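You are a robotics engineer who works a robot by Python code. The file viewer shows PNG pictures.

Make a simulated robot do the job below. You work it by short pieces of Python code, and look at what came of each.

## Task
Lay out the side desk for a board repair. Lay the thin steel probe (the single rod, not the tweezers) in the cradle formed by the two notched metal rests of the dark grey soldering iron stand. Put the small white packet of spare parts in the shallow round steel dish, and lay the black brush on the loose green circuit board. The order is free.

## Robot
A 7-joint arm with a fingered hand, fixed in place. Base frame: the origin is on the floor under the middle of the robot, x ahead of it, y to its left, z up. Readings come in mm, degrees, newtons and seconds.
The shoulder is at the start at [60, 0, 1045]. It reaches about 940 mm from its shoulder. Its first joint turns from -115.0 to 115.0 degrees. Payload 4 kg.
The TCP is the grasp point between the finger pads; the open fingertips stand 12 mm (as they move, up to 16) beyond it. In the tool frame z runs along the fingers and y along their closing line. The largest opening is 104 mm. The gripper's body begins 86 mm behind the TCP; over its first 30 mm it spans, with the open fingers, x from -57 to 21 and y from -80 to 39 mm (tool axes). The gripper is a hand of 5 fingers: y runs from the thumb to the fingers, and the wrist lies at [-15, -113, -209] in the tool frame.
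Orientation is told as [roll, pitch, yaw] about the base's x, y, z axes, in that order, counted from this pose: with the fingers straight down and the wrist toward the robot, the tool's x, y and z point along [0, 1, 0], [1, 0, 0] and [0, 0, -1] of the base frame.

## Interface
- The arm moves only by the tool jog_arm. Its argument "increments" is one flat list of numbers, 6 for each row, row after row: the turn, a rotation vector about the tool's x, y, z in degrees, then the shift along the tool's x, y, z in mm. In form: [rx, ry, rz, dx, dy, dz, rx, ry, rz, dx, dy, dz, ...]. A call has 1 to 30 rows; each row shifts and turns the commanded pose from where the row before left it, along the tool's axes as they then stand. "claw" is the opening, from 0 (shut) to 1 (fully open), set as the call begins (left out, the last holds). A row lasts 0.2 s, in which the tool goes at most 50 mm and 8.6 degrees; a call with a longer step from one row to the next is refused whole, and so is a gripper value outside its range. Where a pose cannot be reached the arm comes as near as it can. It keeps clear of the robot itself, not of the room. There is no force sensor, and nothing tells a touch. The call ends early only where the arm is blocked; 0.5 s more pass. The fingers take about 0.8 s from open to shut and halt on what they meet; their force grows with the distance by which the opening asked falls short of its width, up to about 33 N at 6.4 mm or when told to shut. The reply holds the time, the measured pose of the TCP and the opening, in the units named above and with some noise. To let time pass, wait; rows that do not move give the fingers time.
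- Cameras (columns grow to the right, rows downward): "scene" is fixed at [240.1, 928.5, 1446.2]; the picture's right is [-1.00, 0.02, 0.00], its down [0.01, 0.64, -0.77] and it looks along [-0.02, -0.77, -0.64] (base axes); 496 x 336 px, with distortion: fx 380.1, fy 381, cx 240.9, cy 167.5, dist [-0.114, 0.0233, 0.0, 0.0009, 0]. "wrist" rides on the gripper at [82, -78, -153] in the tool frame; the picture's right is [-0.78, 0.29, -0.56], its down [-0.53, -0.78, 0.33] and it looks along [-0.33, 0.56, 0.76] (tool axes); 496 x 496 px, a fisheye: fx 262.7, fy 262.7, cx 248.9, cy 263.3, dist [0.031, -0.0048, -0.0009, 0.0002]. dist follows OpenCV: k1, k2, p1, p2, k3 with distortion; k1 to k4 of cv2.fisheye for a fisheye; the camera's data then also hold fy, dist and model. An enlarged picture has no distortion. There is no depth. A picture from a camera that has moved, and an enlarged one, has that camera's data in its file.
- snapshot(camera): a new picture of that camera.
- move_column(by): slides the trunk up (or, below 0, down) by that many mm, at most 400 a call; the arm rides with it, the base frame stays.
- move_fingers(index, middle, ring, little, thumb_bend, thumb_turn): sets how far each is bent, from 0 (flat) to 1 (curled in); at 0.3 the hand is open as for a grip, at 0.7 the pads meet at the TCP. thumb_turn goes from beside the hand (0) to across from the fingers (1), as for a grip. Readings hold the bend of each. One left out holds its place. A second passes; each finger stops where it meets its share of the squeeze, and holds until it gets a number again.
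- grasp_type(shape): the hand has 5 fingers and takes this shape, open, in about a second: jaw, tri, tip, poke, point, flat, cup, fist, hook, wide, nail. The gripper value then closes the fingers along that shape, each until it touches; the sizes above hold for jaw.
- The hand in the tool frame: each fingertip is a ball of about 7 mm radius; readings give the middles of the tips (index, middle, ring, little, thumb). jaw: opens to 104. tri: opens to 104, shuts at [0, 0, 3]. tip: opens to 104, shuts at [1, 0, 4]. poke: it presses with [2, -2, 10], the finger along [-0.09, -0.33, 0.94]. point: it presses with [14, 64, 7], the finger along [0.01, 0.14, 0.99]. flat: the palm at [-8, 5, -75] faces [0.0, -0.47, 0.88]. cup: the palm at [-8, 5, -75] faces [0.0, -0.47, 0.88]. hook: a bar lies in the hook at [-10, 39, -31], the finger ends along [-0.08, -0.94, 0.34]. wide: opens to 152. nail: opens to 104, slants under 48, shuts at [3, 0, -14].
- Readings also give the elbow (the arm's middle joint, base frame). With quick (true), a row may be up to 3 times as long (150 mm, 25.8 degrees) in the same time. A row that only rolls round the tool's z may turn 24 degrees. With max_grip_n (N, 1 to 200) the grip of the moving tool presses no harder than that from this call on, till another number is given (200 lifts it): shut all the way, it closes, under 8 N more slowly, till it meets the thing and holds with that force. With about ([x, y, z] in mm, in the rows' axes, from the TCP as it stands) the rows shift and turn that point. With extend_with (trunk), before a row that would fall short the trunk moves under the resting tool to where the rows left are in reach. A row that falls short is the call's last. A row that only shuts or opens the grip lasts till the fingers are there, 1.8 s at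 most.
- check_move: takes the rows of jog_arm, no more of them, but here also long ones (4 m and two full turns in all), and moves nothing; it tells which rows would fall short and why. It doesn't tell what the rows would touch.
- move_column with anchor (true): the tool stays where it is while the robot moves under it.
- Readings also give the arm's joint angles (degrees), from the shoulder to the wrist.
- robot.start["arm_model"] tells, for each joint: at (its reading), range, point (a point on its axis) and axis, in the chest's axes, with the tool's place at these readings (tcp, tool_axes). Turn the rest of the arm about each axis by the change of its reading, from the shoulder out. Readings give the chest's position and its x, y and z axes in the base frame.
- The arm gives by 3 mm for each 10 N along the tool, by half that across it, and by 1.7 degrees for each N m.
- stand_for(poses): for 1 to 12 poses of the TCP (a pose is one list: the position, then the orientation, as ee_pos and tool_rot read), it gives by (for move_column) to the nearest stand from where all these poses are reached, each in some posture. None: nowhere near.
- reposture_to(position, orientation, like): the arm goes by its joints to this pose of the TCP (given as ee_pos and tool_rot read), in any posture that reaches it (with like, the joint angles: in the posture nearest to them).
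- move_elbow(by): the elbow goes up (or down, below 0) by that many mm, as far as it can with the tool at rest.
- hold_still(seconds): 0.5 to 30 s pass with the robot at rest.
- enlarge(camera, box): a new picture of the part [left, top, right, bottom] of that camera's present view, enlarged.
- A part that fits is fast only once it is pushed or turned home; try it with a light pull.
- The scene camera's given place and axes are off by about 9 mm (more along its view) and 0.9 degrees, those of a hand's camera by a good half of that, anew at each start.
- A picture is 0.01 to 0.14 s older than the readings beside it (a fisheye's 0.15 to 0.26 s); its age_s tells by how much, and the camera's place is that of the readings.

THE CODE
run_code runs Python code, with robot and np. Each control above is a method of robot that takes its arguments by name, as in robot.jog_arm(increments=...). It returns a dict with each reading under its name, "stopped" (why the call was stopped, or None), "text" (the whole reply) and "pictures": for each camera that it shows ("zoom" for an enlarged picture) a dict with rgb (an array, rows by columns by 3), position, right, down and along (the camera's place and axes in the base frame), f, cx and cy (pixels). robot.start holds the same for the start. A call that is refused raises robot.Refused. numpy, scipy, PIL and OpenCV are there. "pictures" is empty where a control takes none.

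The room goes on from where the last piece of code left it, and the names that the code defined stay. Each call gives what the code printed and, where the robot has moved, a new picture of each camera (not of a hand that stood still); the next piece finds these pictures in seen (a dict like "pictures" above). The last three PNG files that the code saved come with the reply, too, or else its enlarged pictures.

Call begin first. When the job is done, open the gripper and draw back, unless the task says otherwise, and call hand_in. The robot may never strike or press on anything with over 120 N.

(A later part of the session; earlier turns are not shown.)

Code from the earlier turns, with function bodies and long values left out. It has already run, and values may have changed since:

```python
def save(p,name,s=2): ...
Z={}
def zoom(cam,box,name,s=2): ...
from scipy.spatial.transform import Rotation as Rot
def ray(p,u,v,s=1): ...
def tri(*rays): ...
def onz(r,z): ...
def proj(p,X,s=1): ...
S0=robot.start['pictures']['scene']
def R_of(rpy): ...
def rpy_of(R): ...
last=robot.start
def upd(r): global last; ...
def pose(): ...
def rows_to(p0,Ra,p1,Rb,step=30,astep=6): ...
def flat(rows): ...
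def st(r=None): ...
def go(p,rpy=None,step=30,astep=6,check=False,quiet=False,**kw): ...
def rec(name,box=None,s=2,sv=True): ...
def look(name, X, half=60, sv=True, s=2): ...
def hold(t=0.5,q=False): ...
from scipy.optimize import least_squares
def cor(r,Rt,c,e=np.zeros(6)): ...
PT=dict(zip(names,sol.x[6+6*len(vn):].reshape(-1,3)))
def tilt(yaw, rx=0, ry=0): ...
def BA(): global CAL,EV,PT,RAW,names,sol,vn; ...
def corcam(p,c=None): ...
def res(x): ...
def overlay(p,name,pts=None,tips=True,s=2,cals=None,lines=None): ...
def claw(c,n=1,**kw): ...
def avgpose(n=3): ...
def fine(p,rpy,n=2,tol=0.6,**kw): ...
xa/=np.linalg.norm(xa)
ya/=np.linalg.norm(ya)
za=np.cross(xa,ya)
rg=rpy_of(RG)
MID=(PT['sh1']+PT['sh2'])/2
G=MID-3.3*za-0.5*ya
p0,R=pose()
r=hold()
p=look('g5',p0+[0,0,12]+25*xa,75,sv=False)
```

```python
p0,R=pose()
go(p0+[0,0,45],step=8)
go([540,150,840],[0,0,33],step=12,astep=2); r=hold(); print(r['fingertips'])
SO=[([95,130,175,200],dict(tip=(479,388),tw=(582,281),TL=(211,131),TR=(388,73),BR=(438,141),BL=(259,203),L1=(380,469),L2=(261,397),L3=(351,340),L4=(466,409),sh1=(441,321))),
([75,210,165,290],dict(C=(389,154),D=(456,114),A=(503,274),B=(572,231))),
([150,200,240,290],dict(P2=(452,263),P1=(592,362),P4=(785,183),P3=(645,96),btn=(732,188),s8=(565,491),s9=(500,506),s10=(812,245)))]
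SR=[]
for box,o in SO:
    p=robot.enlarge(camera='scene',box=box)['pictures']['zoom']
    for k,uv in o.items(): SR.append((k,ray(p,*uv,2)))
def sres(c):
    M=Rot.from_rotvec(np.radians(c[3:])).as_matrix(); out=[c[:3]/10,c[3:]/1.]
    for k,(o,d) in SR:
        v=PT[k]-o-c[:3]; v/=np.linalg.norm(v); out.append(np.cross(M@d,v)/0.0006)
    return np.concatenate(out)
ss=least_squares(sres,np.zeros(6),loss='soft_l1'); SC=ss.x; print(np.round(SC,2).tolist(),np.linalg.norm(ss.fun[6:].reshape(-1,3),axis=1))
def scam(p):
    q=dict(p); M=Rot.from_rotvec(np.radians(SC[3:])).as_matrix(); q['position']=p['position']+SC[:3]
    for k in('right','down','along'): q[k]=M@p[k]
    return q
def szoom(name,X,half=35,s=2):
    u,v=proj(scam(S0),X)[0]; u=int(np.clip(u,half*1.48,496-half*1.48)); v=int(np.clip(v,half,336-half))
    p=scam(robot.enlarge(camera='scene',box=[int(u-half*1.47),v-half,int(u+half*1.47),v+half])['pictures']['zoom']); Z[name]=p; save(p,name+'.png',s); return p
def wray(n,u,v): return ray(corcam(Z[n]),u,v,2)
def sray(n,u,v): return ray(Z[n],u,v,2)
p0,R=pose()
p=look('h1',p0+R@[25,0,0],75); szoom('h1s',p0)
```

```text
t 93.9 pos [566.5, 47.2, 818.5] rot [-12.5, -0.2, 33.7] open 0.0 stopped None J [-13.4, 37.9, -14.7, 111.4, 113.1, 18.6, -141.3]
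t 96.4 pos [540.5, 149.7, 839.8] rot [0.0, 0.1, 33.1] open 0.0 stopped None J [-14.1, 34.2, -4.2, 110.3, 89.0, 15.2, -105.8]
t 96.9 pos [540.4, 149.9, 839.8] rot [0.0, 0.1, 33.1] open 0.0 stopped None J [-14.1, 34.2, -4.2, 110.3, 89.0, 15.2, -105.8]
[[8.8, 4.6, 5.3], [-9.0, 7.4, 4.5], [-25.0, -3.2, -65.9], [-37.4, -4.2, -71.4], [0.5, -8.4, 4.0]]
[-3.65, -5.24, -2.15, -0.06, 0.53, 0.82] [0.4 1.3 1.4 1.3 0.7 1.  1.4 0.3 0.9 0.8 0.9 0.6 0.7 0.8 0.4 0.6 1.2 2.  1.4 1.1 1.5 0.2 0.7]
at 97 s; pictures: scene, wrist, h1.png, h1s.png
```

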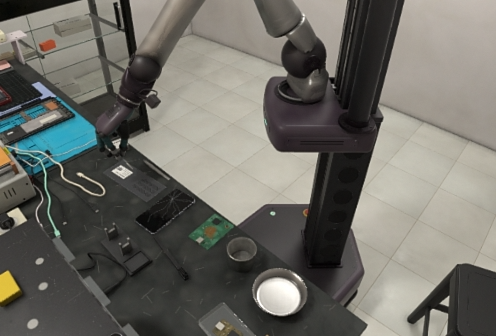

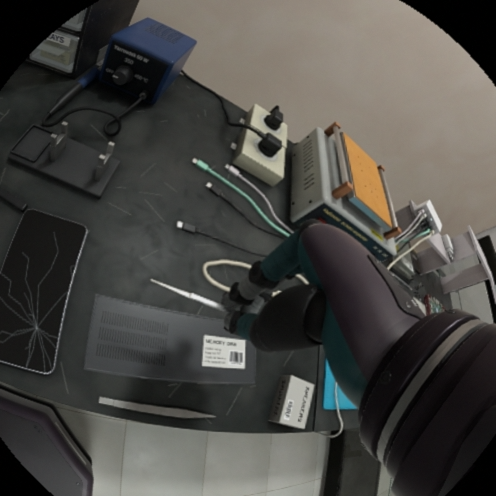

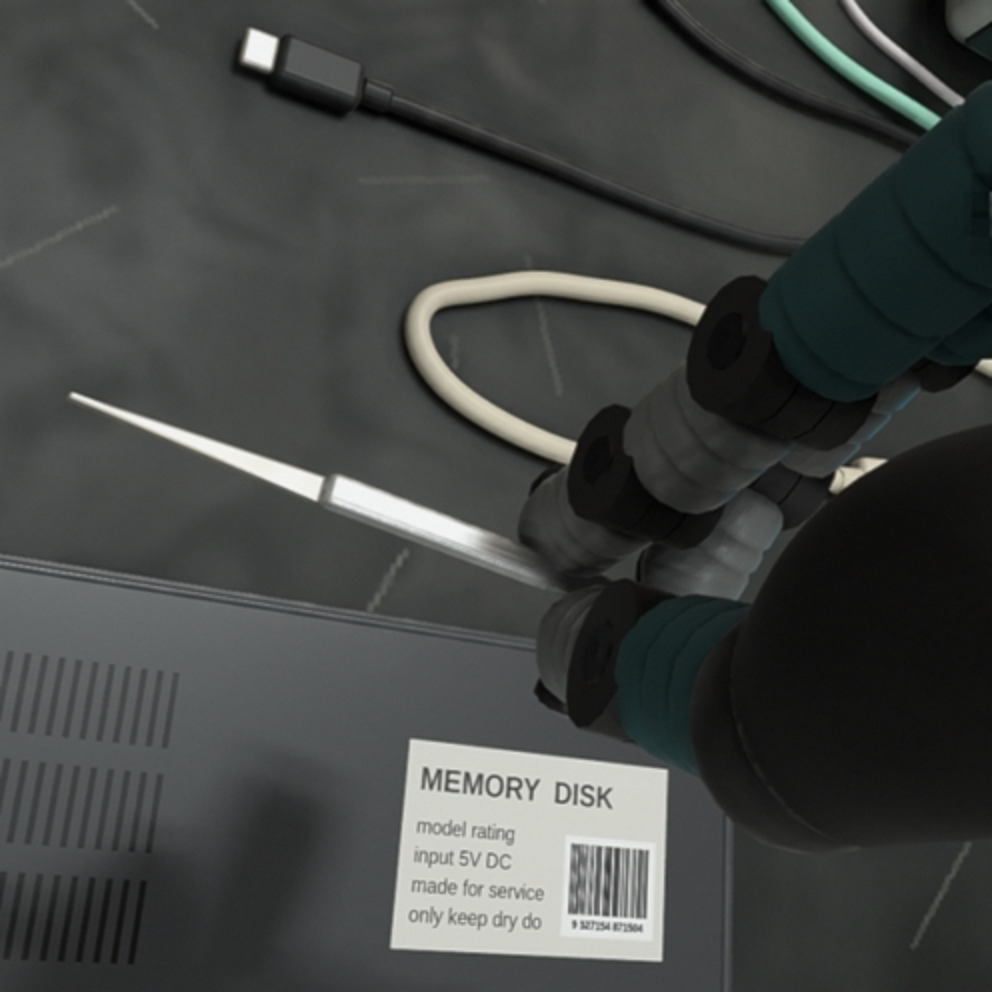

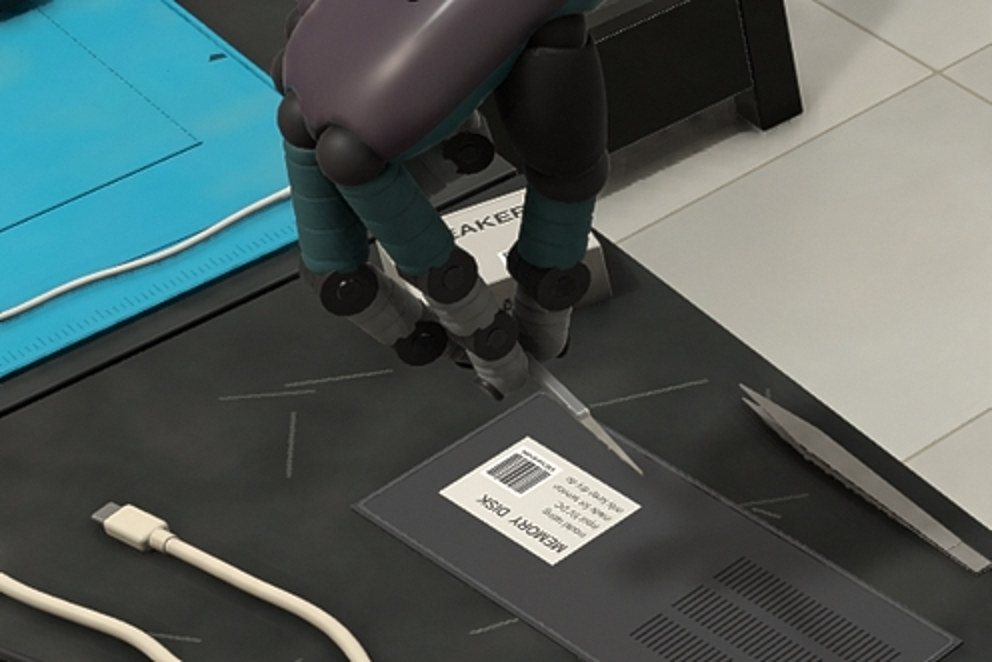

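```python
def rodpose(wn,sn,wt,ws,s_t,s_s):
    p0,R=Z[wn]['tcp'],R_of(Z[wn]['rpy'])
    t,e1=tri(wray(wn,*wt),sray(sn,*s_t)); s,e2=tri(wray(wn,*ws),sray(sn,*s_s))
    tt,st_=R.T@(t-p0),R.T@(s-p0); d=tt-st_; L=np.linalg.norm(d); d/=L
    print('world',t,s,'err',e1,e2,'tool',tt,st_,'L',L,'dir',np.round(d,3).tolist(),'mid',st_-39.2*d)
    return tt,st_,d
tt,s_,d=rodpose('h1','h1s',(69,396),(326,490),(642,474),(585,414))
C1=(PT['A']+PT['B'])/2; C2=(PT['C']+PT['D'])/2; CM=(C1+C2)/2; cx=(C1-C2); cx[2]=0; cx/=np.linalg.norm(cx)
print(C1,C2,CM,np.degrees(np.arctan2(cx[1],cx[0]))-90, PT['nB'],PT['nD'])
```

```text
world [494.7 201.1 832.7] [514.5 178.6 835. ] err [0.5 0.5] [0.6 0.6] tool [ 67.9 -10.3   7.1] [38.2 -6.   4.8] L 30.10383601130284 dir [0.987, -0.142, 0.076] mid [-0.5 -0.5  1.8]
[482.9 394.9 790. ] [525.  352.3 790.2] [504.  373.6 790.1] 44.77845713641841 [474.2 385.9 775.4] [516.4 343.7 775.2]
at 97 s; pictures: none, as the robot has not moved
```

```python
def align(d,yaw):
    ax=np.cross(d,[1,0,0]); a=np.arcsin(np.linalg.norm(ax)); M=Rot.from_rotvec(ax/np.linalg.norm(ax)*a).as_matrix()
    return R_of([0,0,yaw])@M
Rp=align(d,44.8); rp=rpy_of(Rp); mid=s_-39.2*d
T=np.array([CM[0],CM[1],822.])-Rp@mid
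print(rp,T,Rp@d)
go(T,rp,check=True)
go(T+[0,0,15],rp,step=14,astep=2); go(T,rp,step=5); r=hold(); print(r['fingertips'])
p0,R=pose()
p=look('h2',p0+R@[20,0,15],80); szoom('h2s',p0-[0,0,15],38)
```

```text
[ 4.4  0.3 36.6] [504.1 374.2 823.9] [-0.7  0.7  0. ]
every row is in reach
fingertips at the last pose, as now bent (base frame): [[504.0, 385.0, 820.0], [517.0, 372.0, 819.0], [521.0, 348.0, 888.0], [527.0, 338.0, 892.0], [499.0, 370.0, 820.0]]
t 100.8 pos [506.0, 374.6, 840.3] rot [4.3, 0.6, 36.3] open 0.0 stopped None J [-48.5, 42.4, -15.4, 96.3, 67.4, 12.2, -57.5]
t 102.1 pos [503.5, 375.0, 822.4] rot [4.7, 0.2, 36.8] open 0.0 stopped None J [-43.0, 43.5, -8.0, 96.8, 71.7, 8.3, -65.1]
t 102.6 pos [503.6, 374.6, 822.5] rot [4.7, 0.2, 36.8] open 0.0 stopped None J [-42.9, 43.5, -7.9, 96.8, 71.7, 8.3, -65.2]
[[9.2, 3.7, 4.4], [-9.0, 7.4, 4.5], [-25.0, -3.2, -65.9], [-37.4, -4.2, -71.4], [-0.3, -8.2, 2.4]]
at 103 s; pictures: scene, wrist, h2.png, h2s.png
```

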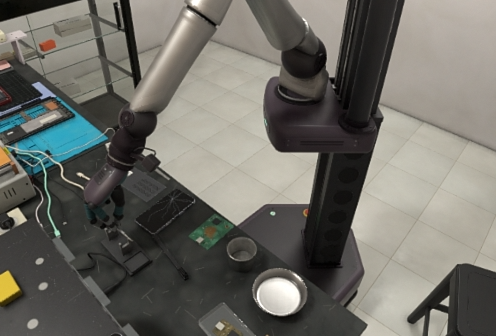

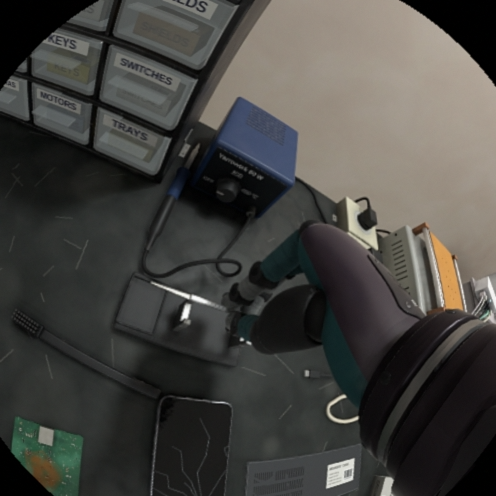

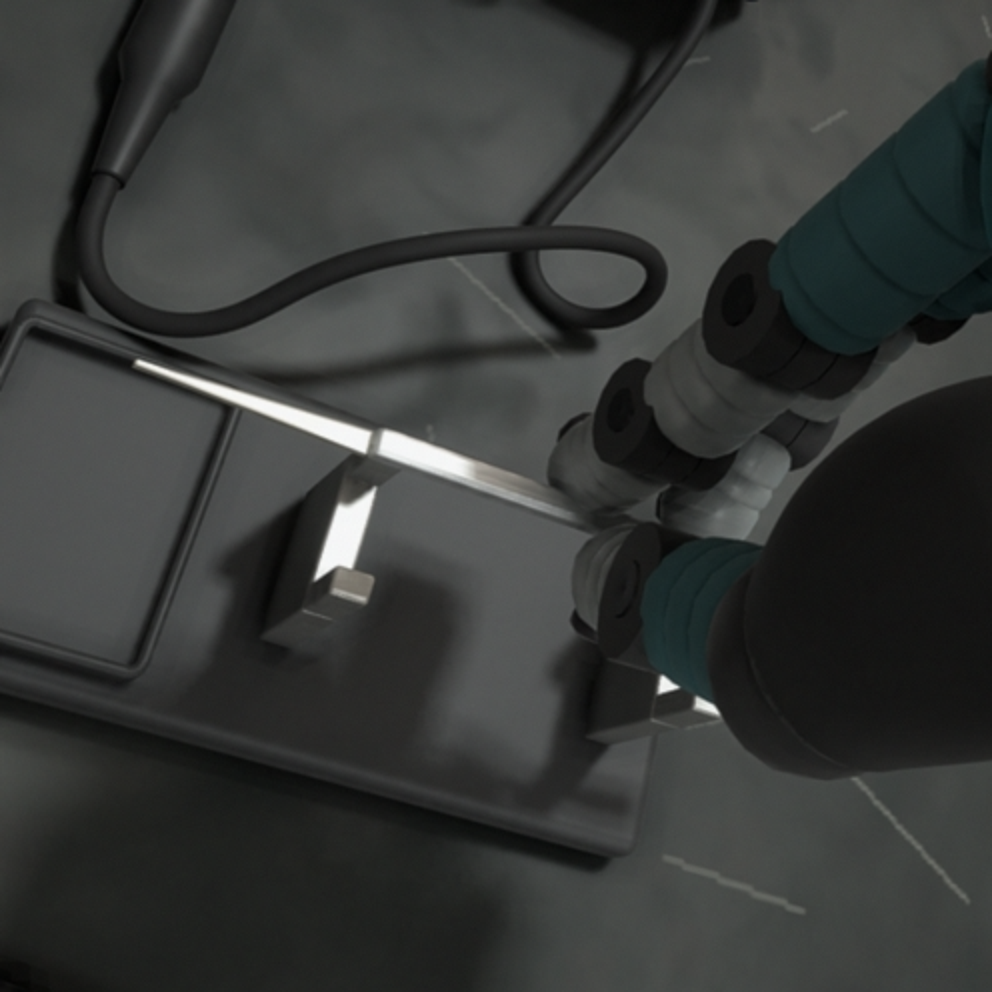

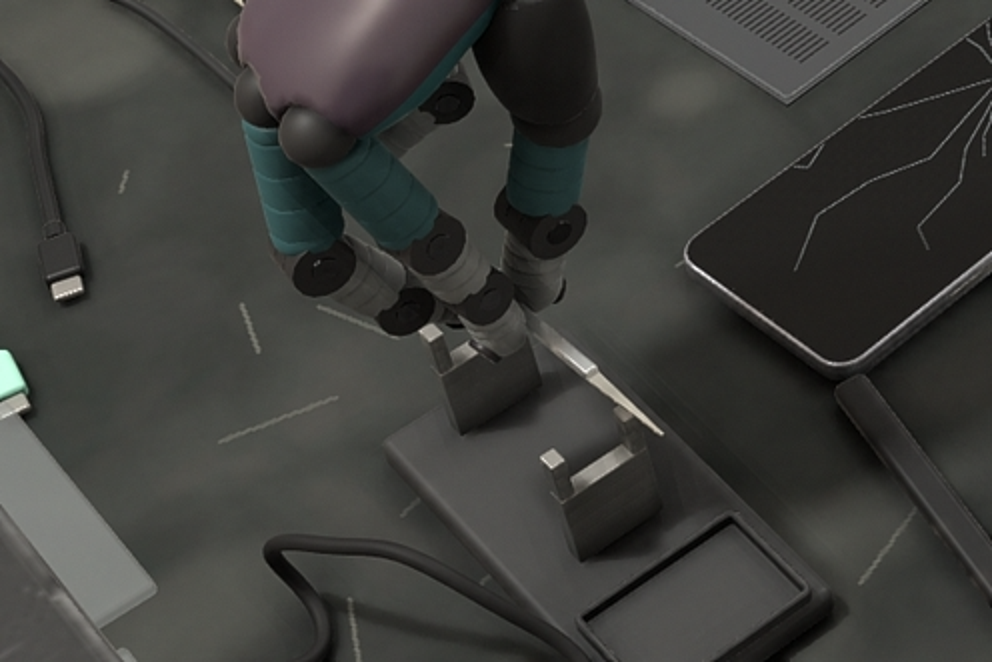

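```python
tt,s_,d=rodpose('h2','h2s',(135,363),(376,443),(662,434),(591,373))
cy=np.array([cx[1],-cx[0],0]); RC=np.stack([cx,cy,[0,0,1]],1)
def incradle(X): return RC.T@(np.array(X)-[CM[0],CM[1],775.3])
def rep(wn):
    p0,R=Z[wn]['tcp'],R_of(Z[wn]['rpy'])
    print('tip',incradle(p0+R@tt),'sh1',incradle(p0+R@s_),'mid',incradle(p0+R@(s_-39.2*d)),'sh2',incradle(p0+R@(s_-78.4*d)))
rep('h2')
print('B',incradle(tri(wray('h2',352,585),sray('h2s',624,413))[0]),incradle(PT['B']),'A',incradle(onz(sray('h2s',552,459),790)),incradle(PT['A']), 'Bw',incradle(onz(wray('h2',352,585),790)))
```

```text
world [453.1 420.7 822.5] [475.5 400.1 821.1] err [0.4 0.4] [0.5 0.5] tool [ 66.9 -12.9   5.5] [37.  -7.2  4.5] L 30.479862070868236 dir [0.982, -0.184, 0.035] mid [-1.5 -0.   3.1]
tip [69.3 -3.  47.2] sh1 [38.8 -1.6 45.8] mid [-0.3  0.2 44. ] sh2 [-39.4   2.   42.2]
B [ 28.8 -10.7  13.5] [ 29.9 -10.9  14.9] A [30.1 10.8 14.7] [30.  10.9 14.5] Bw [ 28.7 -10.7  14.7]
at 103 s; pictures: none, as the robot has not moved
```

```python
d=np.array([0.982,-0.184,0.045]); d/=np.linalg.norm(d); mid=np.array([-1.5,0,2.8])
Rp=align(d,44.8); rp=rpy_of(Rp)
T=np.array([CM[0],CM[1],775.3+21])-Rp@mid-0.5*cx
go(T,rp,step=5,astep=1); fine(T,rp,n=1,tol=1.0); print(last['fingertips'])
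p0,R=pose()
p=look('h3',p0+R@[20,0,5],80); szoom('h3s',p0-[0,0,5],30)
```

```text
t 104.1 pos [504.0, 375.2, 801.0] rot [2.7, 0.1, 34.1] open 0.0 stopped None J [-40.9, 46.0, -3.2, 96.8, 77.7, 1.2, -71.1]
fine [503.1 373.3 798.6] [ 2.7  0.1 34.2] err [-0.4 -1.1 -0.5] open 0.0 J [-39.0, 46.1, -0.7, 96.9, 77.2, -0.1, -71.9]
[[9.2, 3.7, 4.4], [-7.1, 6.9, 4.1], [-25.0, -3.2, -65.9], [-37.4, -4.2, -71.4], [0.7, -9.9, 3.6]]
at 107 s; pictures: scene, wrist, h3.png, h3s.png
```

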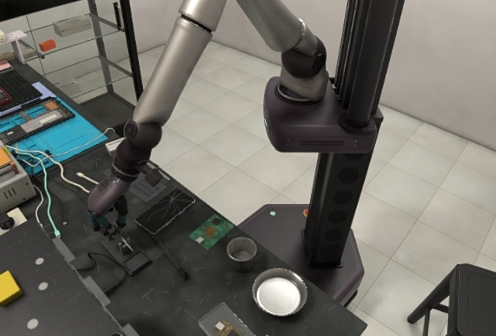

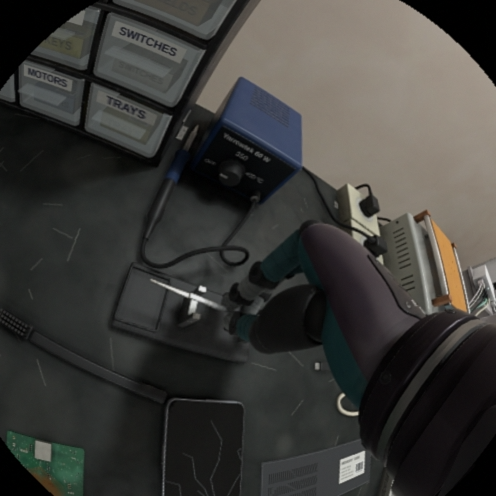

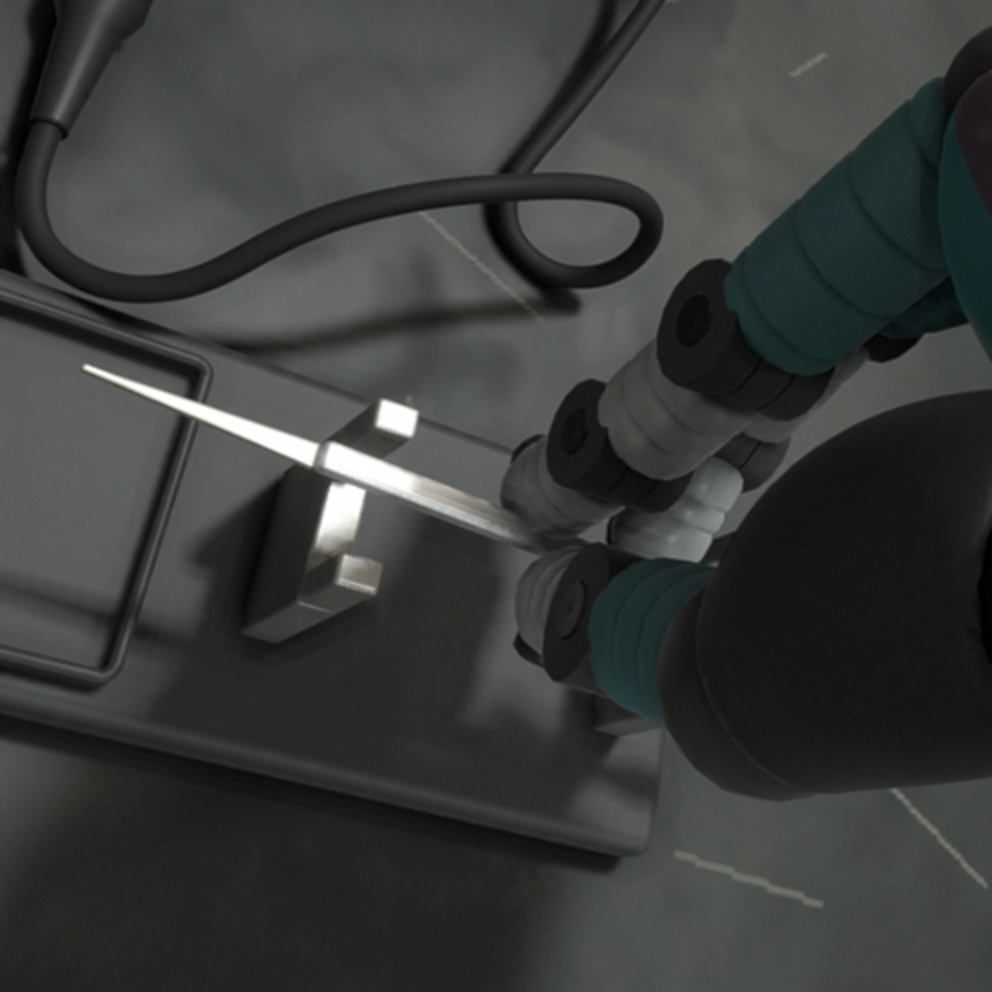

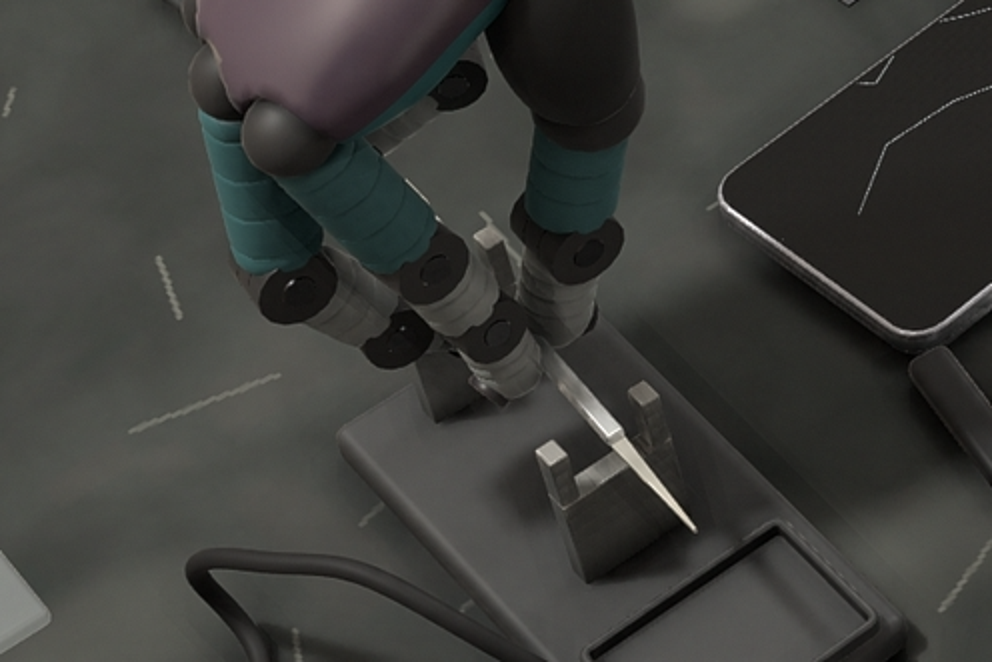

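```python
tt,s_,d2=rodpose('h3','h3s',(82,368),(320,458),(696,531),(616,437)); d=d2
rep('h3')
print('Aw',incradle(onz(wray('h3',397,417),790)),'Bw',incradle(onz(wray('h3',360,573),790)))
p0,R=pose()
T=p0+[0,0,-13]+0.7*cy
go(T,rp,step=4); avgpose(2); st()
p0,R=pose()
p=look('h4',p0+R@[20,0,5],80); szoom('h4s',p0-[0,0,0],30); rep('h4')
```

```text
world [455.5 425.4 794.5] [475.8 402.9 795.5] err [0.2 0.2] [0.2 0.2] tool [ 69.6 -10.1   7.5] [39.7 -5.9  5. ] L 30.31585398639914 dir [0.987, -0.136, 0.08] mid [ 0.9 -0.6  1.9]
tip [70.9  2.1 19.2] sh1 [40.6  0.7 20.2] mid [ 1.5 -1.2 21.5] sh2 [-37.6  -3.1  22.8]
Aw [30.7 11.3 14.7] Bw [ 30.6 -10.3  14.7]
t 107.9 pos [505.2, 374.6, 785.5] rot [2.1, 0.5, 34.2] open 0.0 stopped None J [-36.3, 48.0, 3.1, 96.1, 75.4, -2.7, -72.0]
t 108.9 pos [np.float64(505.3), np.float64(374.45), np.float64(785.5)] rot [np.float64(2.1), np.float64(0.5), np.float64(34.2)] open 0.0 stopped None J [-36.2, 48.0, 3.2, 96.1, 75.3, -2.8, -72.0]
tip [70.1  4.4  5.4] sh1 [39.9  3.   6.7] mid [0.8 1.1 8.3] sh2 [-38.4  -0.7  10. ]
at 109 s; pictures: scene, wrist, h4.png, h4s.png
```

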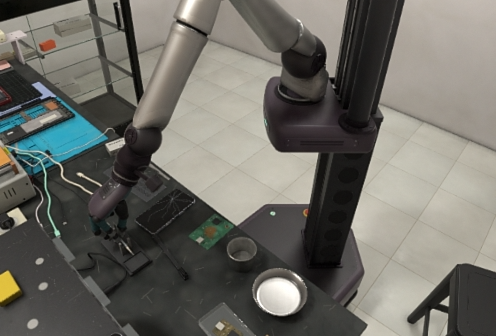

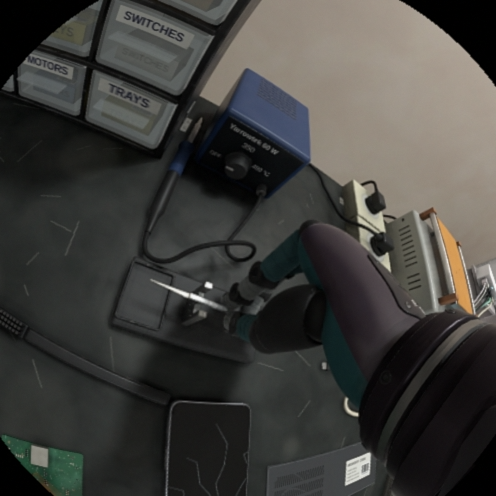

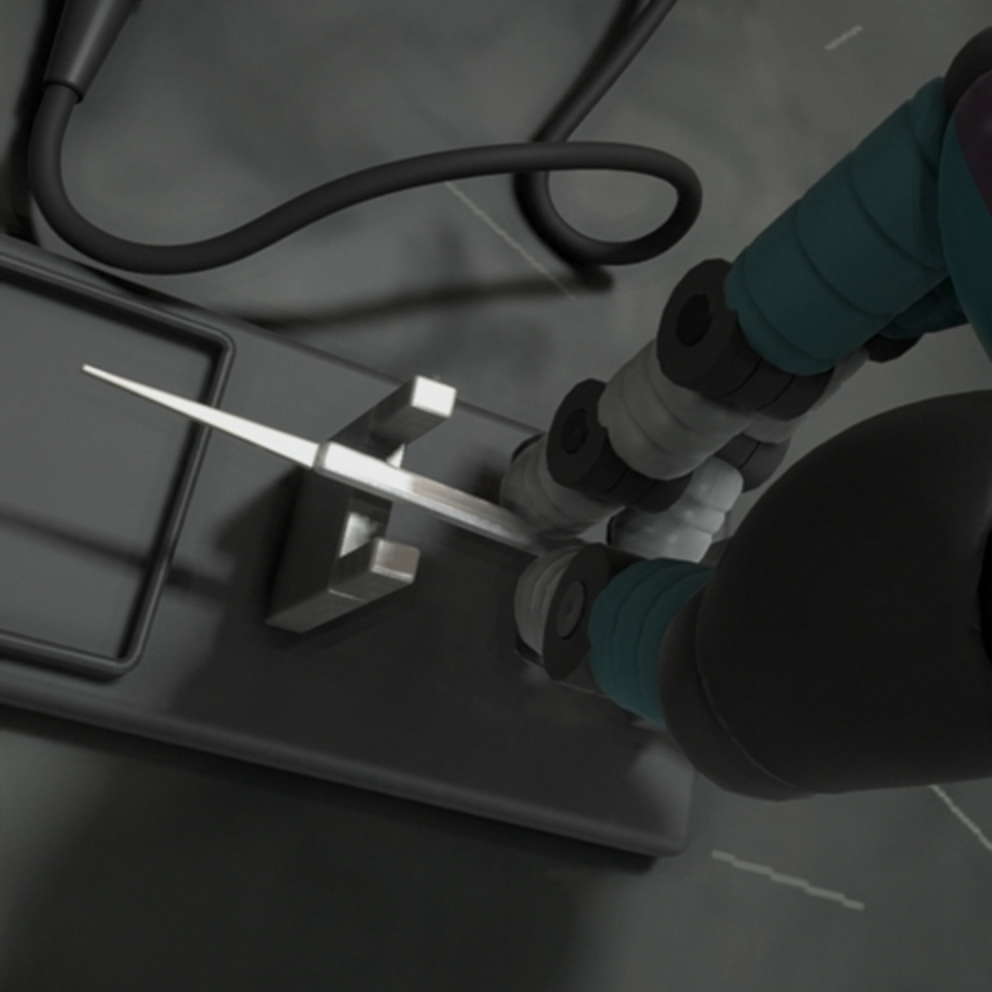

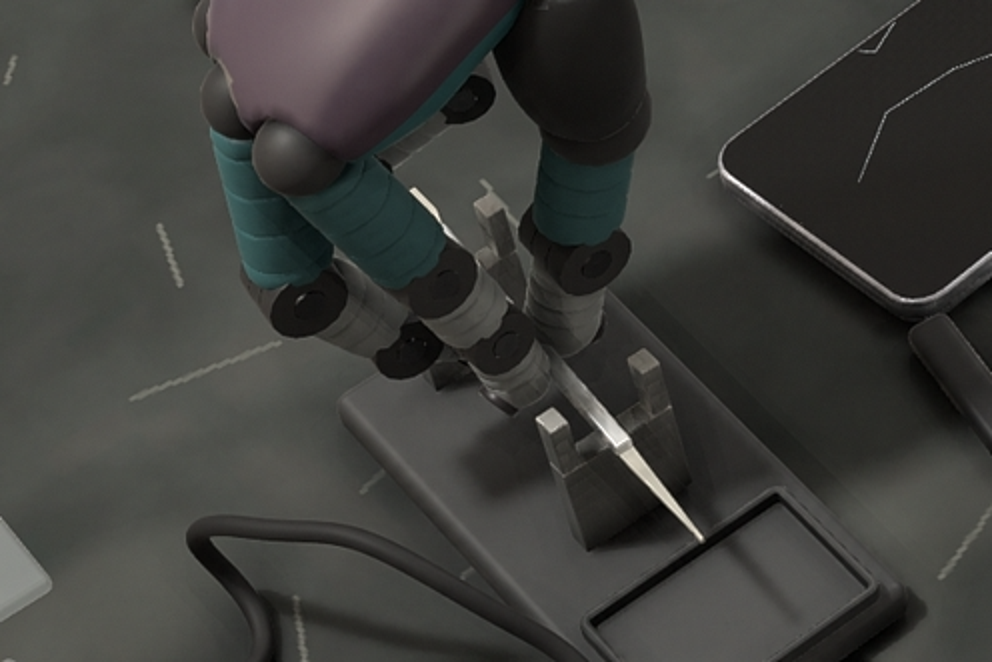

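```python
def st(r=None):
    r=r or last
    print('t',r['time_s'],'pos',np.array(r['ee_pos']),'rot',np.array(r['tool_rot']),'open',r['opening'],'stopped',r['stopped'],'J',r['joint angles'])
d=np.array([0.987,-0.150,0.068]); d/=np.linalg.norm(d); mid=np.array([0.5,-0.5,2.1])
Rp=align(d,44.8); rp=rpy_of(Rp)
T=np.array([CM[0],CM[1],775.3+2.8])-Rp@mid
print(T,rp)
go(T,rp,step=2,astep=0.7); avgpose(2); st()
p0,R=pose()
p=look('h5',p0+R@[20,0,5],80); szoom('h5s',p0-[0,0,0],30); d=d2; rep('h5')
```

```text
[504.7 373.4 780.2] [ 3.9  0.3 36.2]
t 110.1 pos [503.8 372.2 781.4] rot [ 3.9  0.  36.1] open 0.0 stopped None J [-26.4, 49.5, 14.6, 96.5, 66.2, -6.1, -70.6]
t 111.1 pos [503.8 372.3 781.3] rot [ 3.9  0.  36.1] open 0.0 stopped None J [-26.4, 49.6, 14.6, 96.5, 66.2, -6.1, -70.6]
tip [69.8 -0.4  3.3] sh1 [39.5 -0.9  3.7] mid [ 0.3 -1.5  4.2] sh2 [-38.9  -2.    4.7]
at 111 s; pictures: scene, wrist, h5.png, h5s.png
```

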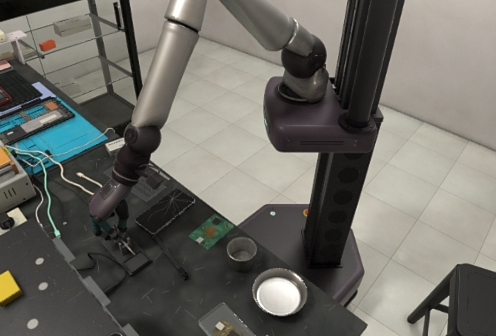

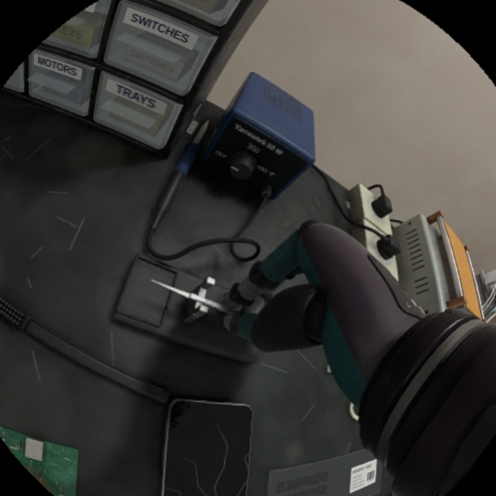

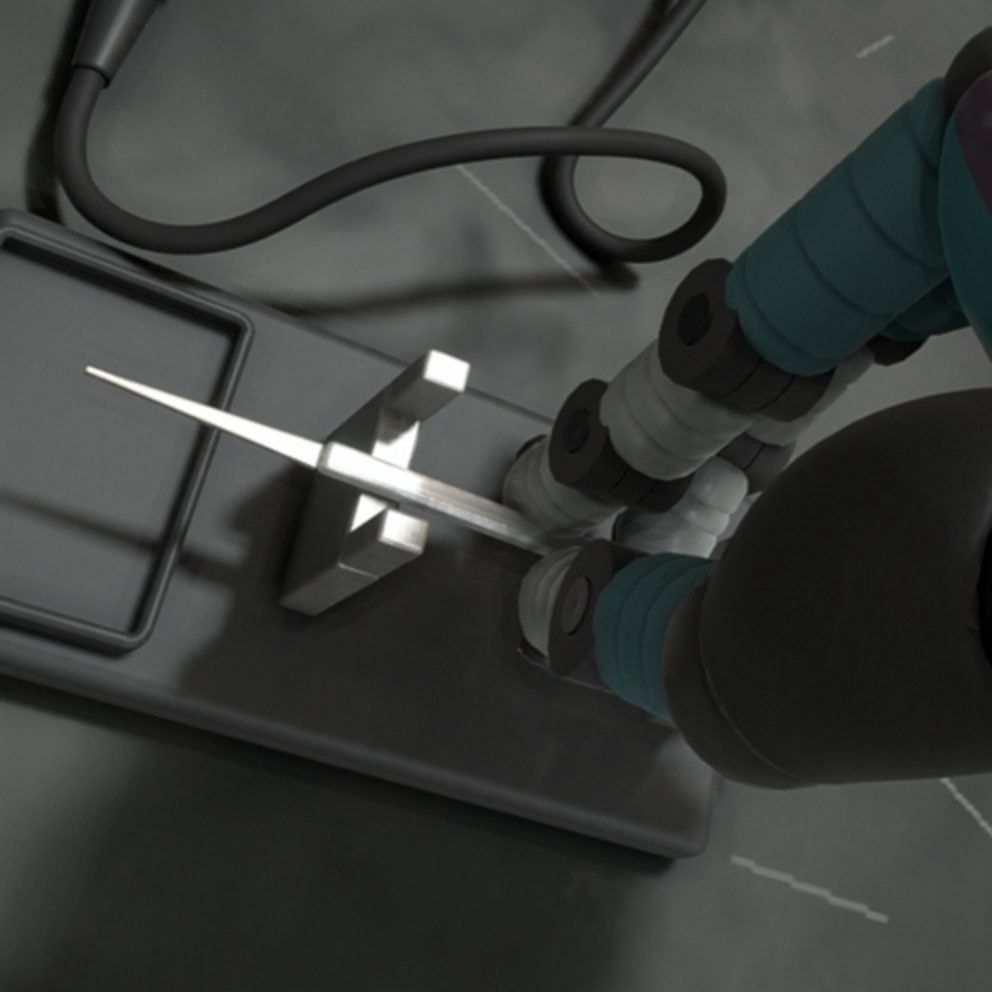

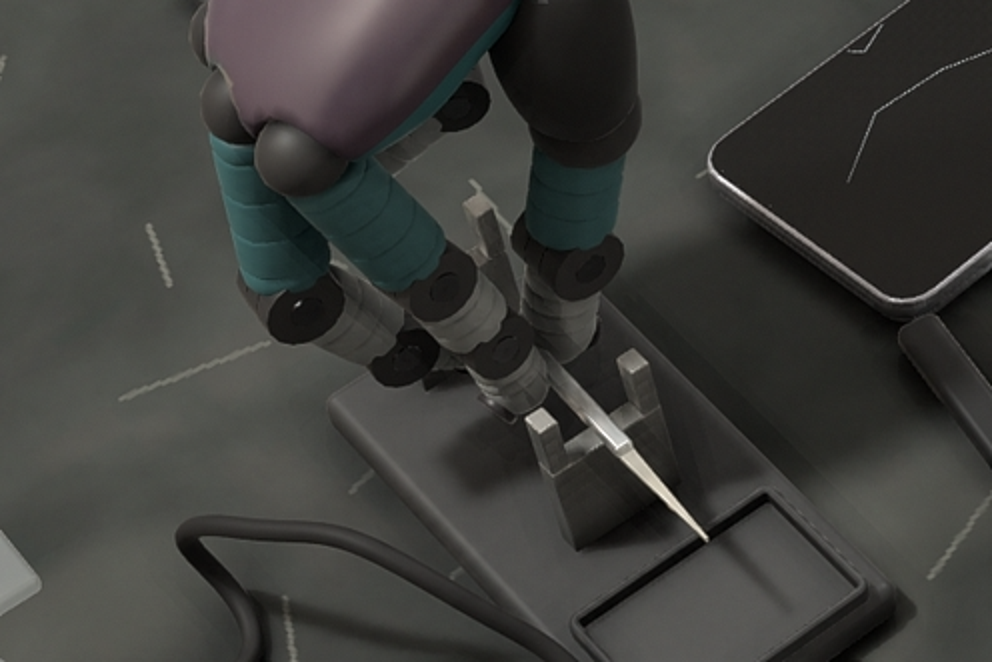

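```python
p0,R=pose()
go(p0+[0,0,-1.6]+0.6*cy,step=2); hold()
r=claw(0.0,4,max_grip_n=2); print(r['fingertips'])
szoom('h6s',p0,30)
r=claw(0.12,3); print(r['opening'],r['fingertips'])
r=claw(0.2,2); print(r['opening'],r['fingertips']); hold()
p0,R=pose()
p=look('h7',p0+R@[20,0,5],80); szoom('h7s',p0,30)
```

```text
t 111.6 pos [503.9 372.2 780.9] rot [ 3.9 -0.1 36.1] open 0.0 stopped None J [-26.0, 49.7, 15.0, 96.5, 65.8, -6.3, -70.5]
t 112.1 pos [504.3 372.5 781.1] rot [ 4.  -0.2 36.2] open 0.0 stopped None J [-26.0, 49.7, 15.1, 96.5, 65.8, -6.3, -70.5]
[[9.2, 3.7, 4.4], [-8.6, 7.9, 3.9], [-25.6, -5.5, -60.3], [-37.1, -7.0, -65.8], [0.4, -8.8, 3.9]]
12.6 [[7.6, 12.7, 3.8], [-8.7, 12.9, 4.0], [-24.4, -7.1, -55.8], [-35.5, -8.5, -61.7], [0.1, -13.8, 2.3]]
19.6 [[9.2, 16.8, 3.2], [-8.7, 17.4, 3.9], [-25.9, -7.7, -54.7], [-35.5, -8.5, -61.7], [0.1, -18.4, 3.5]]
t 116.1 pos [503.  371.4 779.1] rot [ 3.9  0.1 36.3] open 19.6 stopped None J [-26.1, 50.0, 15.0, 96.5, 65.9, -6.3, -70.5]
at 116 s; pictures: scene, wrist, h6s.png, h7.png, h7s.png
```

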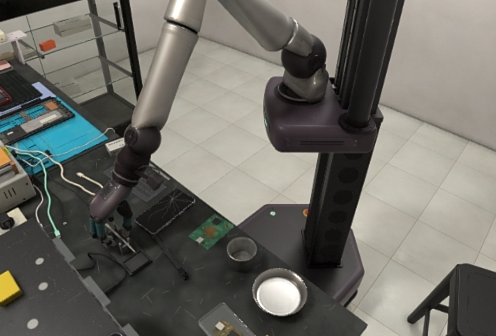

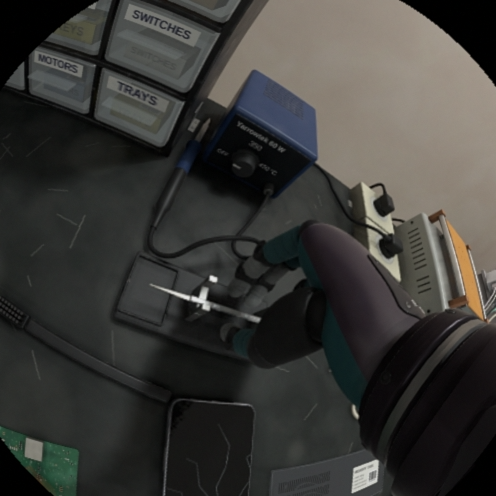

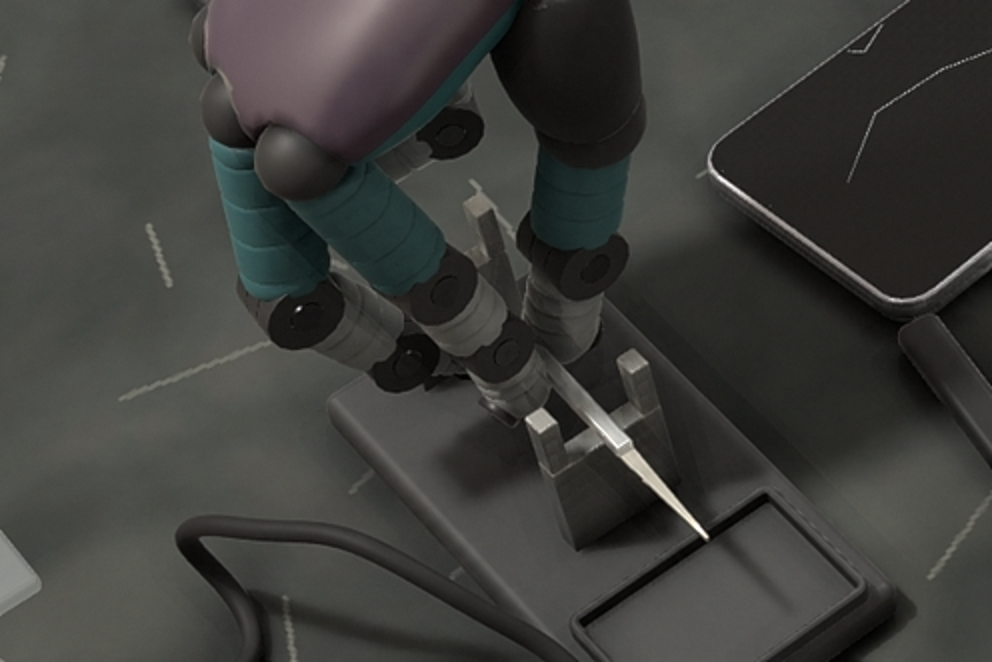

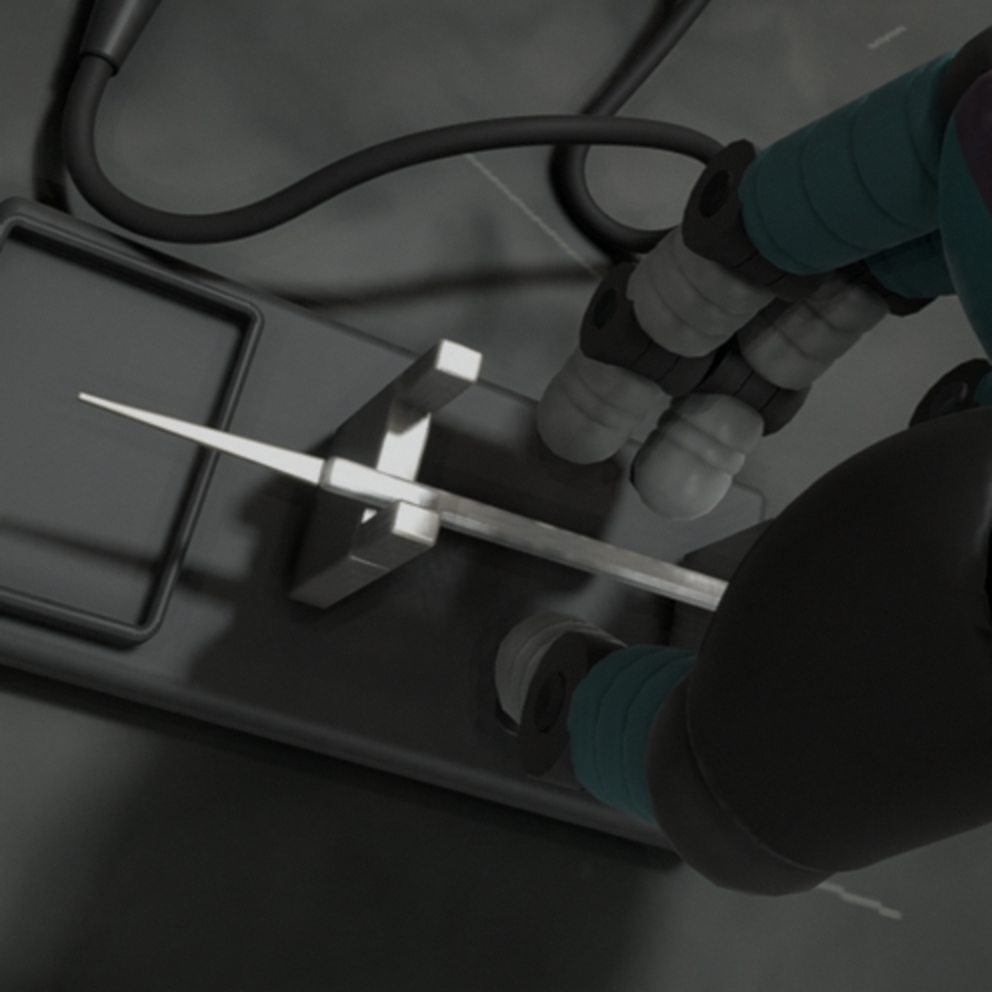

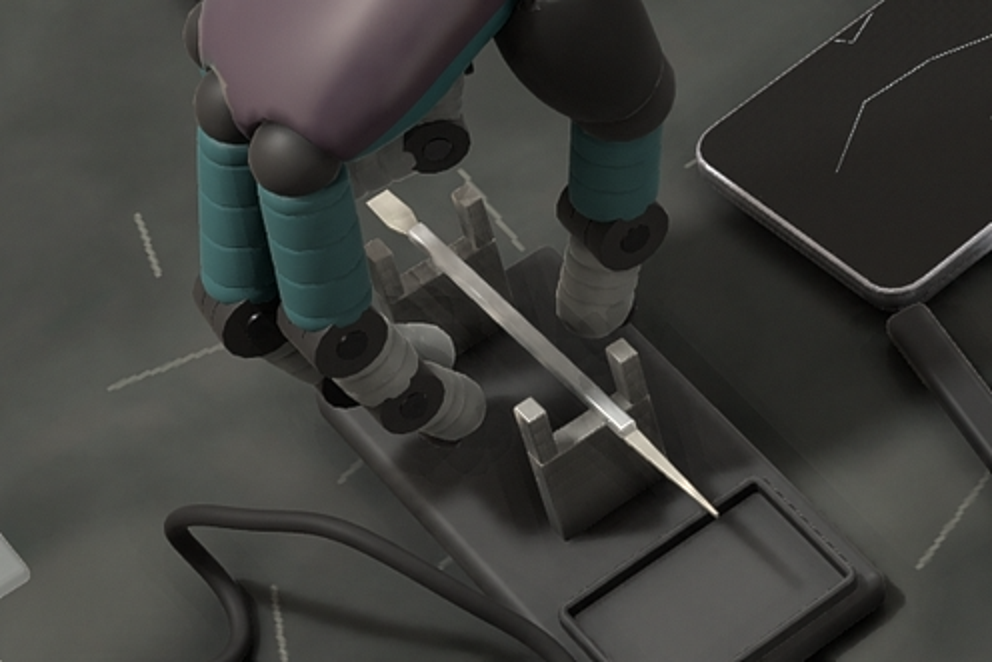

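```python
p0,R=pose()
go(p0+[0,0,30],step=6); go(p0+[0,0,110],[0,0,36],step=20); hold()
look('k1',[504,374,777],60); szoom('k1s',[504,374,777],28)
go([560,60,880],[0,0,33],step=30); hold()
look('k2',[599,2,755],60)
```

```text
t 117.6 pos [504.3 372.7 807.5] rot [ 3.9  0.1 36.3] open 19.6 stopped None J [-38.6, 44.9, -1.7, 96.9, 72.1, 3.7, -68.0]
t 119.2 pos [502.5 371.6 891. ] rot [ 0.2  0.2 35.8] open 19.6 stopped None J [-63.3, 39.2, -33.1, 96.6, 57.6, 18.8, -43.1]
t 119.7 pos [502.5 371.5 891. ] rot [ 0.1  0.2 35.8] open 19.6 stopped None J [-63.3, 39.2, -33.1, 96.7, 57.6, 18.8, -43.1]
t 122.4 pos [560.7  59.4 877. ] rot [-0.2 -0.1 33.2] open 19.6 stopped None J [-12.9, 31.5, -18.8, 107.5, 75.4, 30.1, -98.0]
t 122.9 pos [560.6  59.5 876.9] rot [-0.3 -0.1 33.2] open 19.6 stopped None J [-12.9, 31.5, -18.8, 107.5, 75.4, 30.1, -98.0]
at 123 s; pictures: scene, wrist, k1.png, k1s.png, k2.png
```

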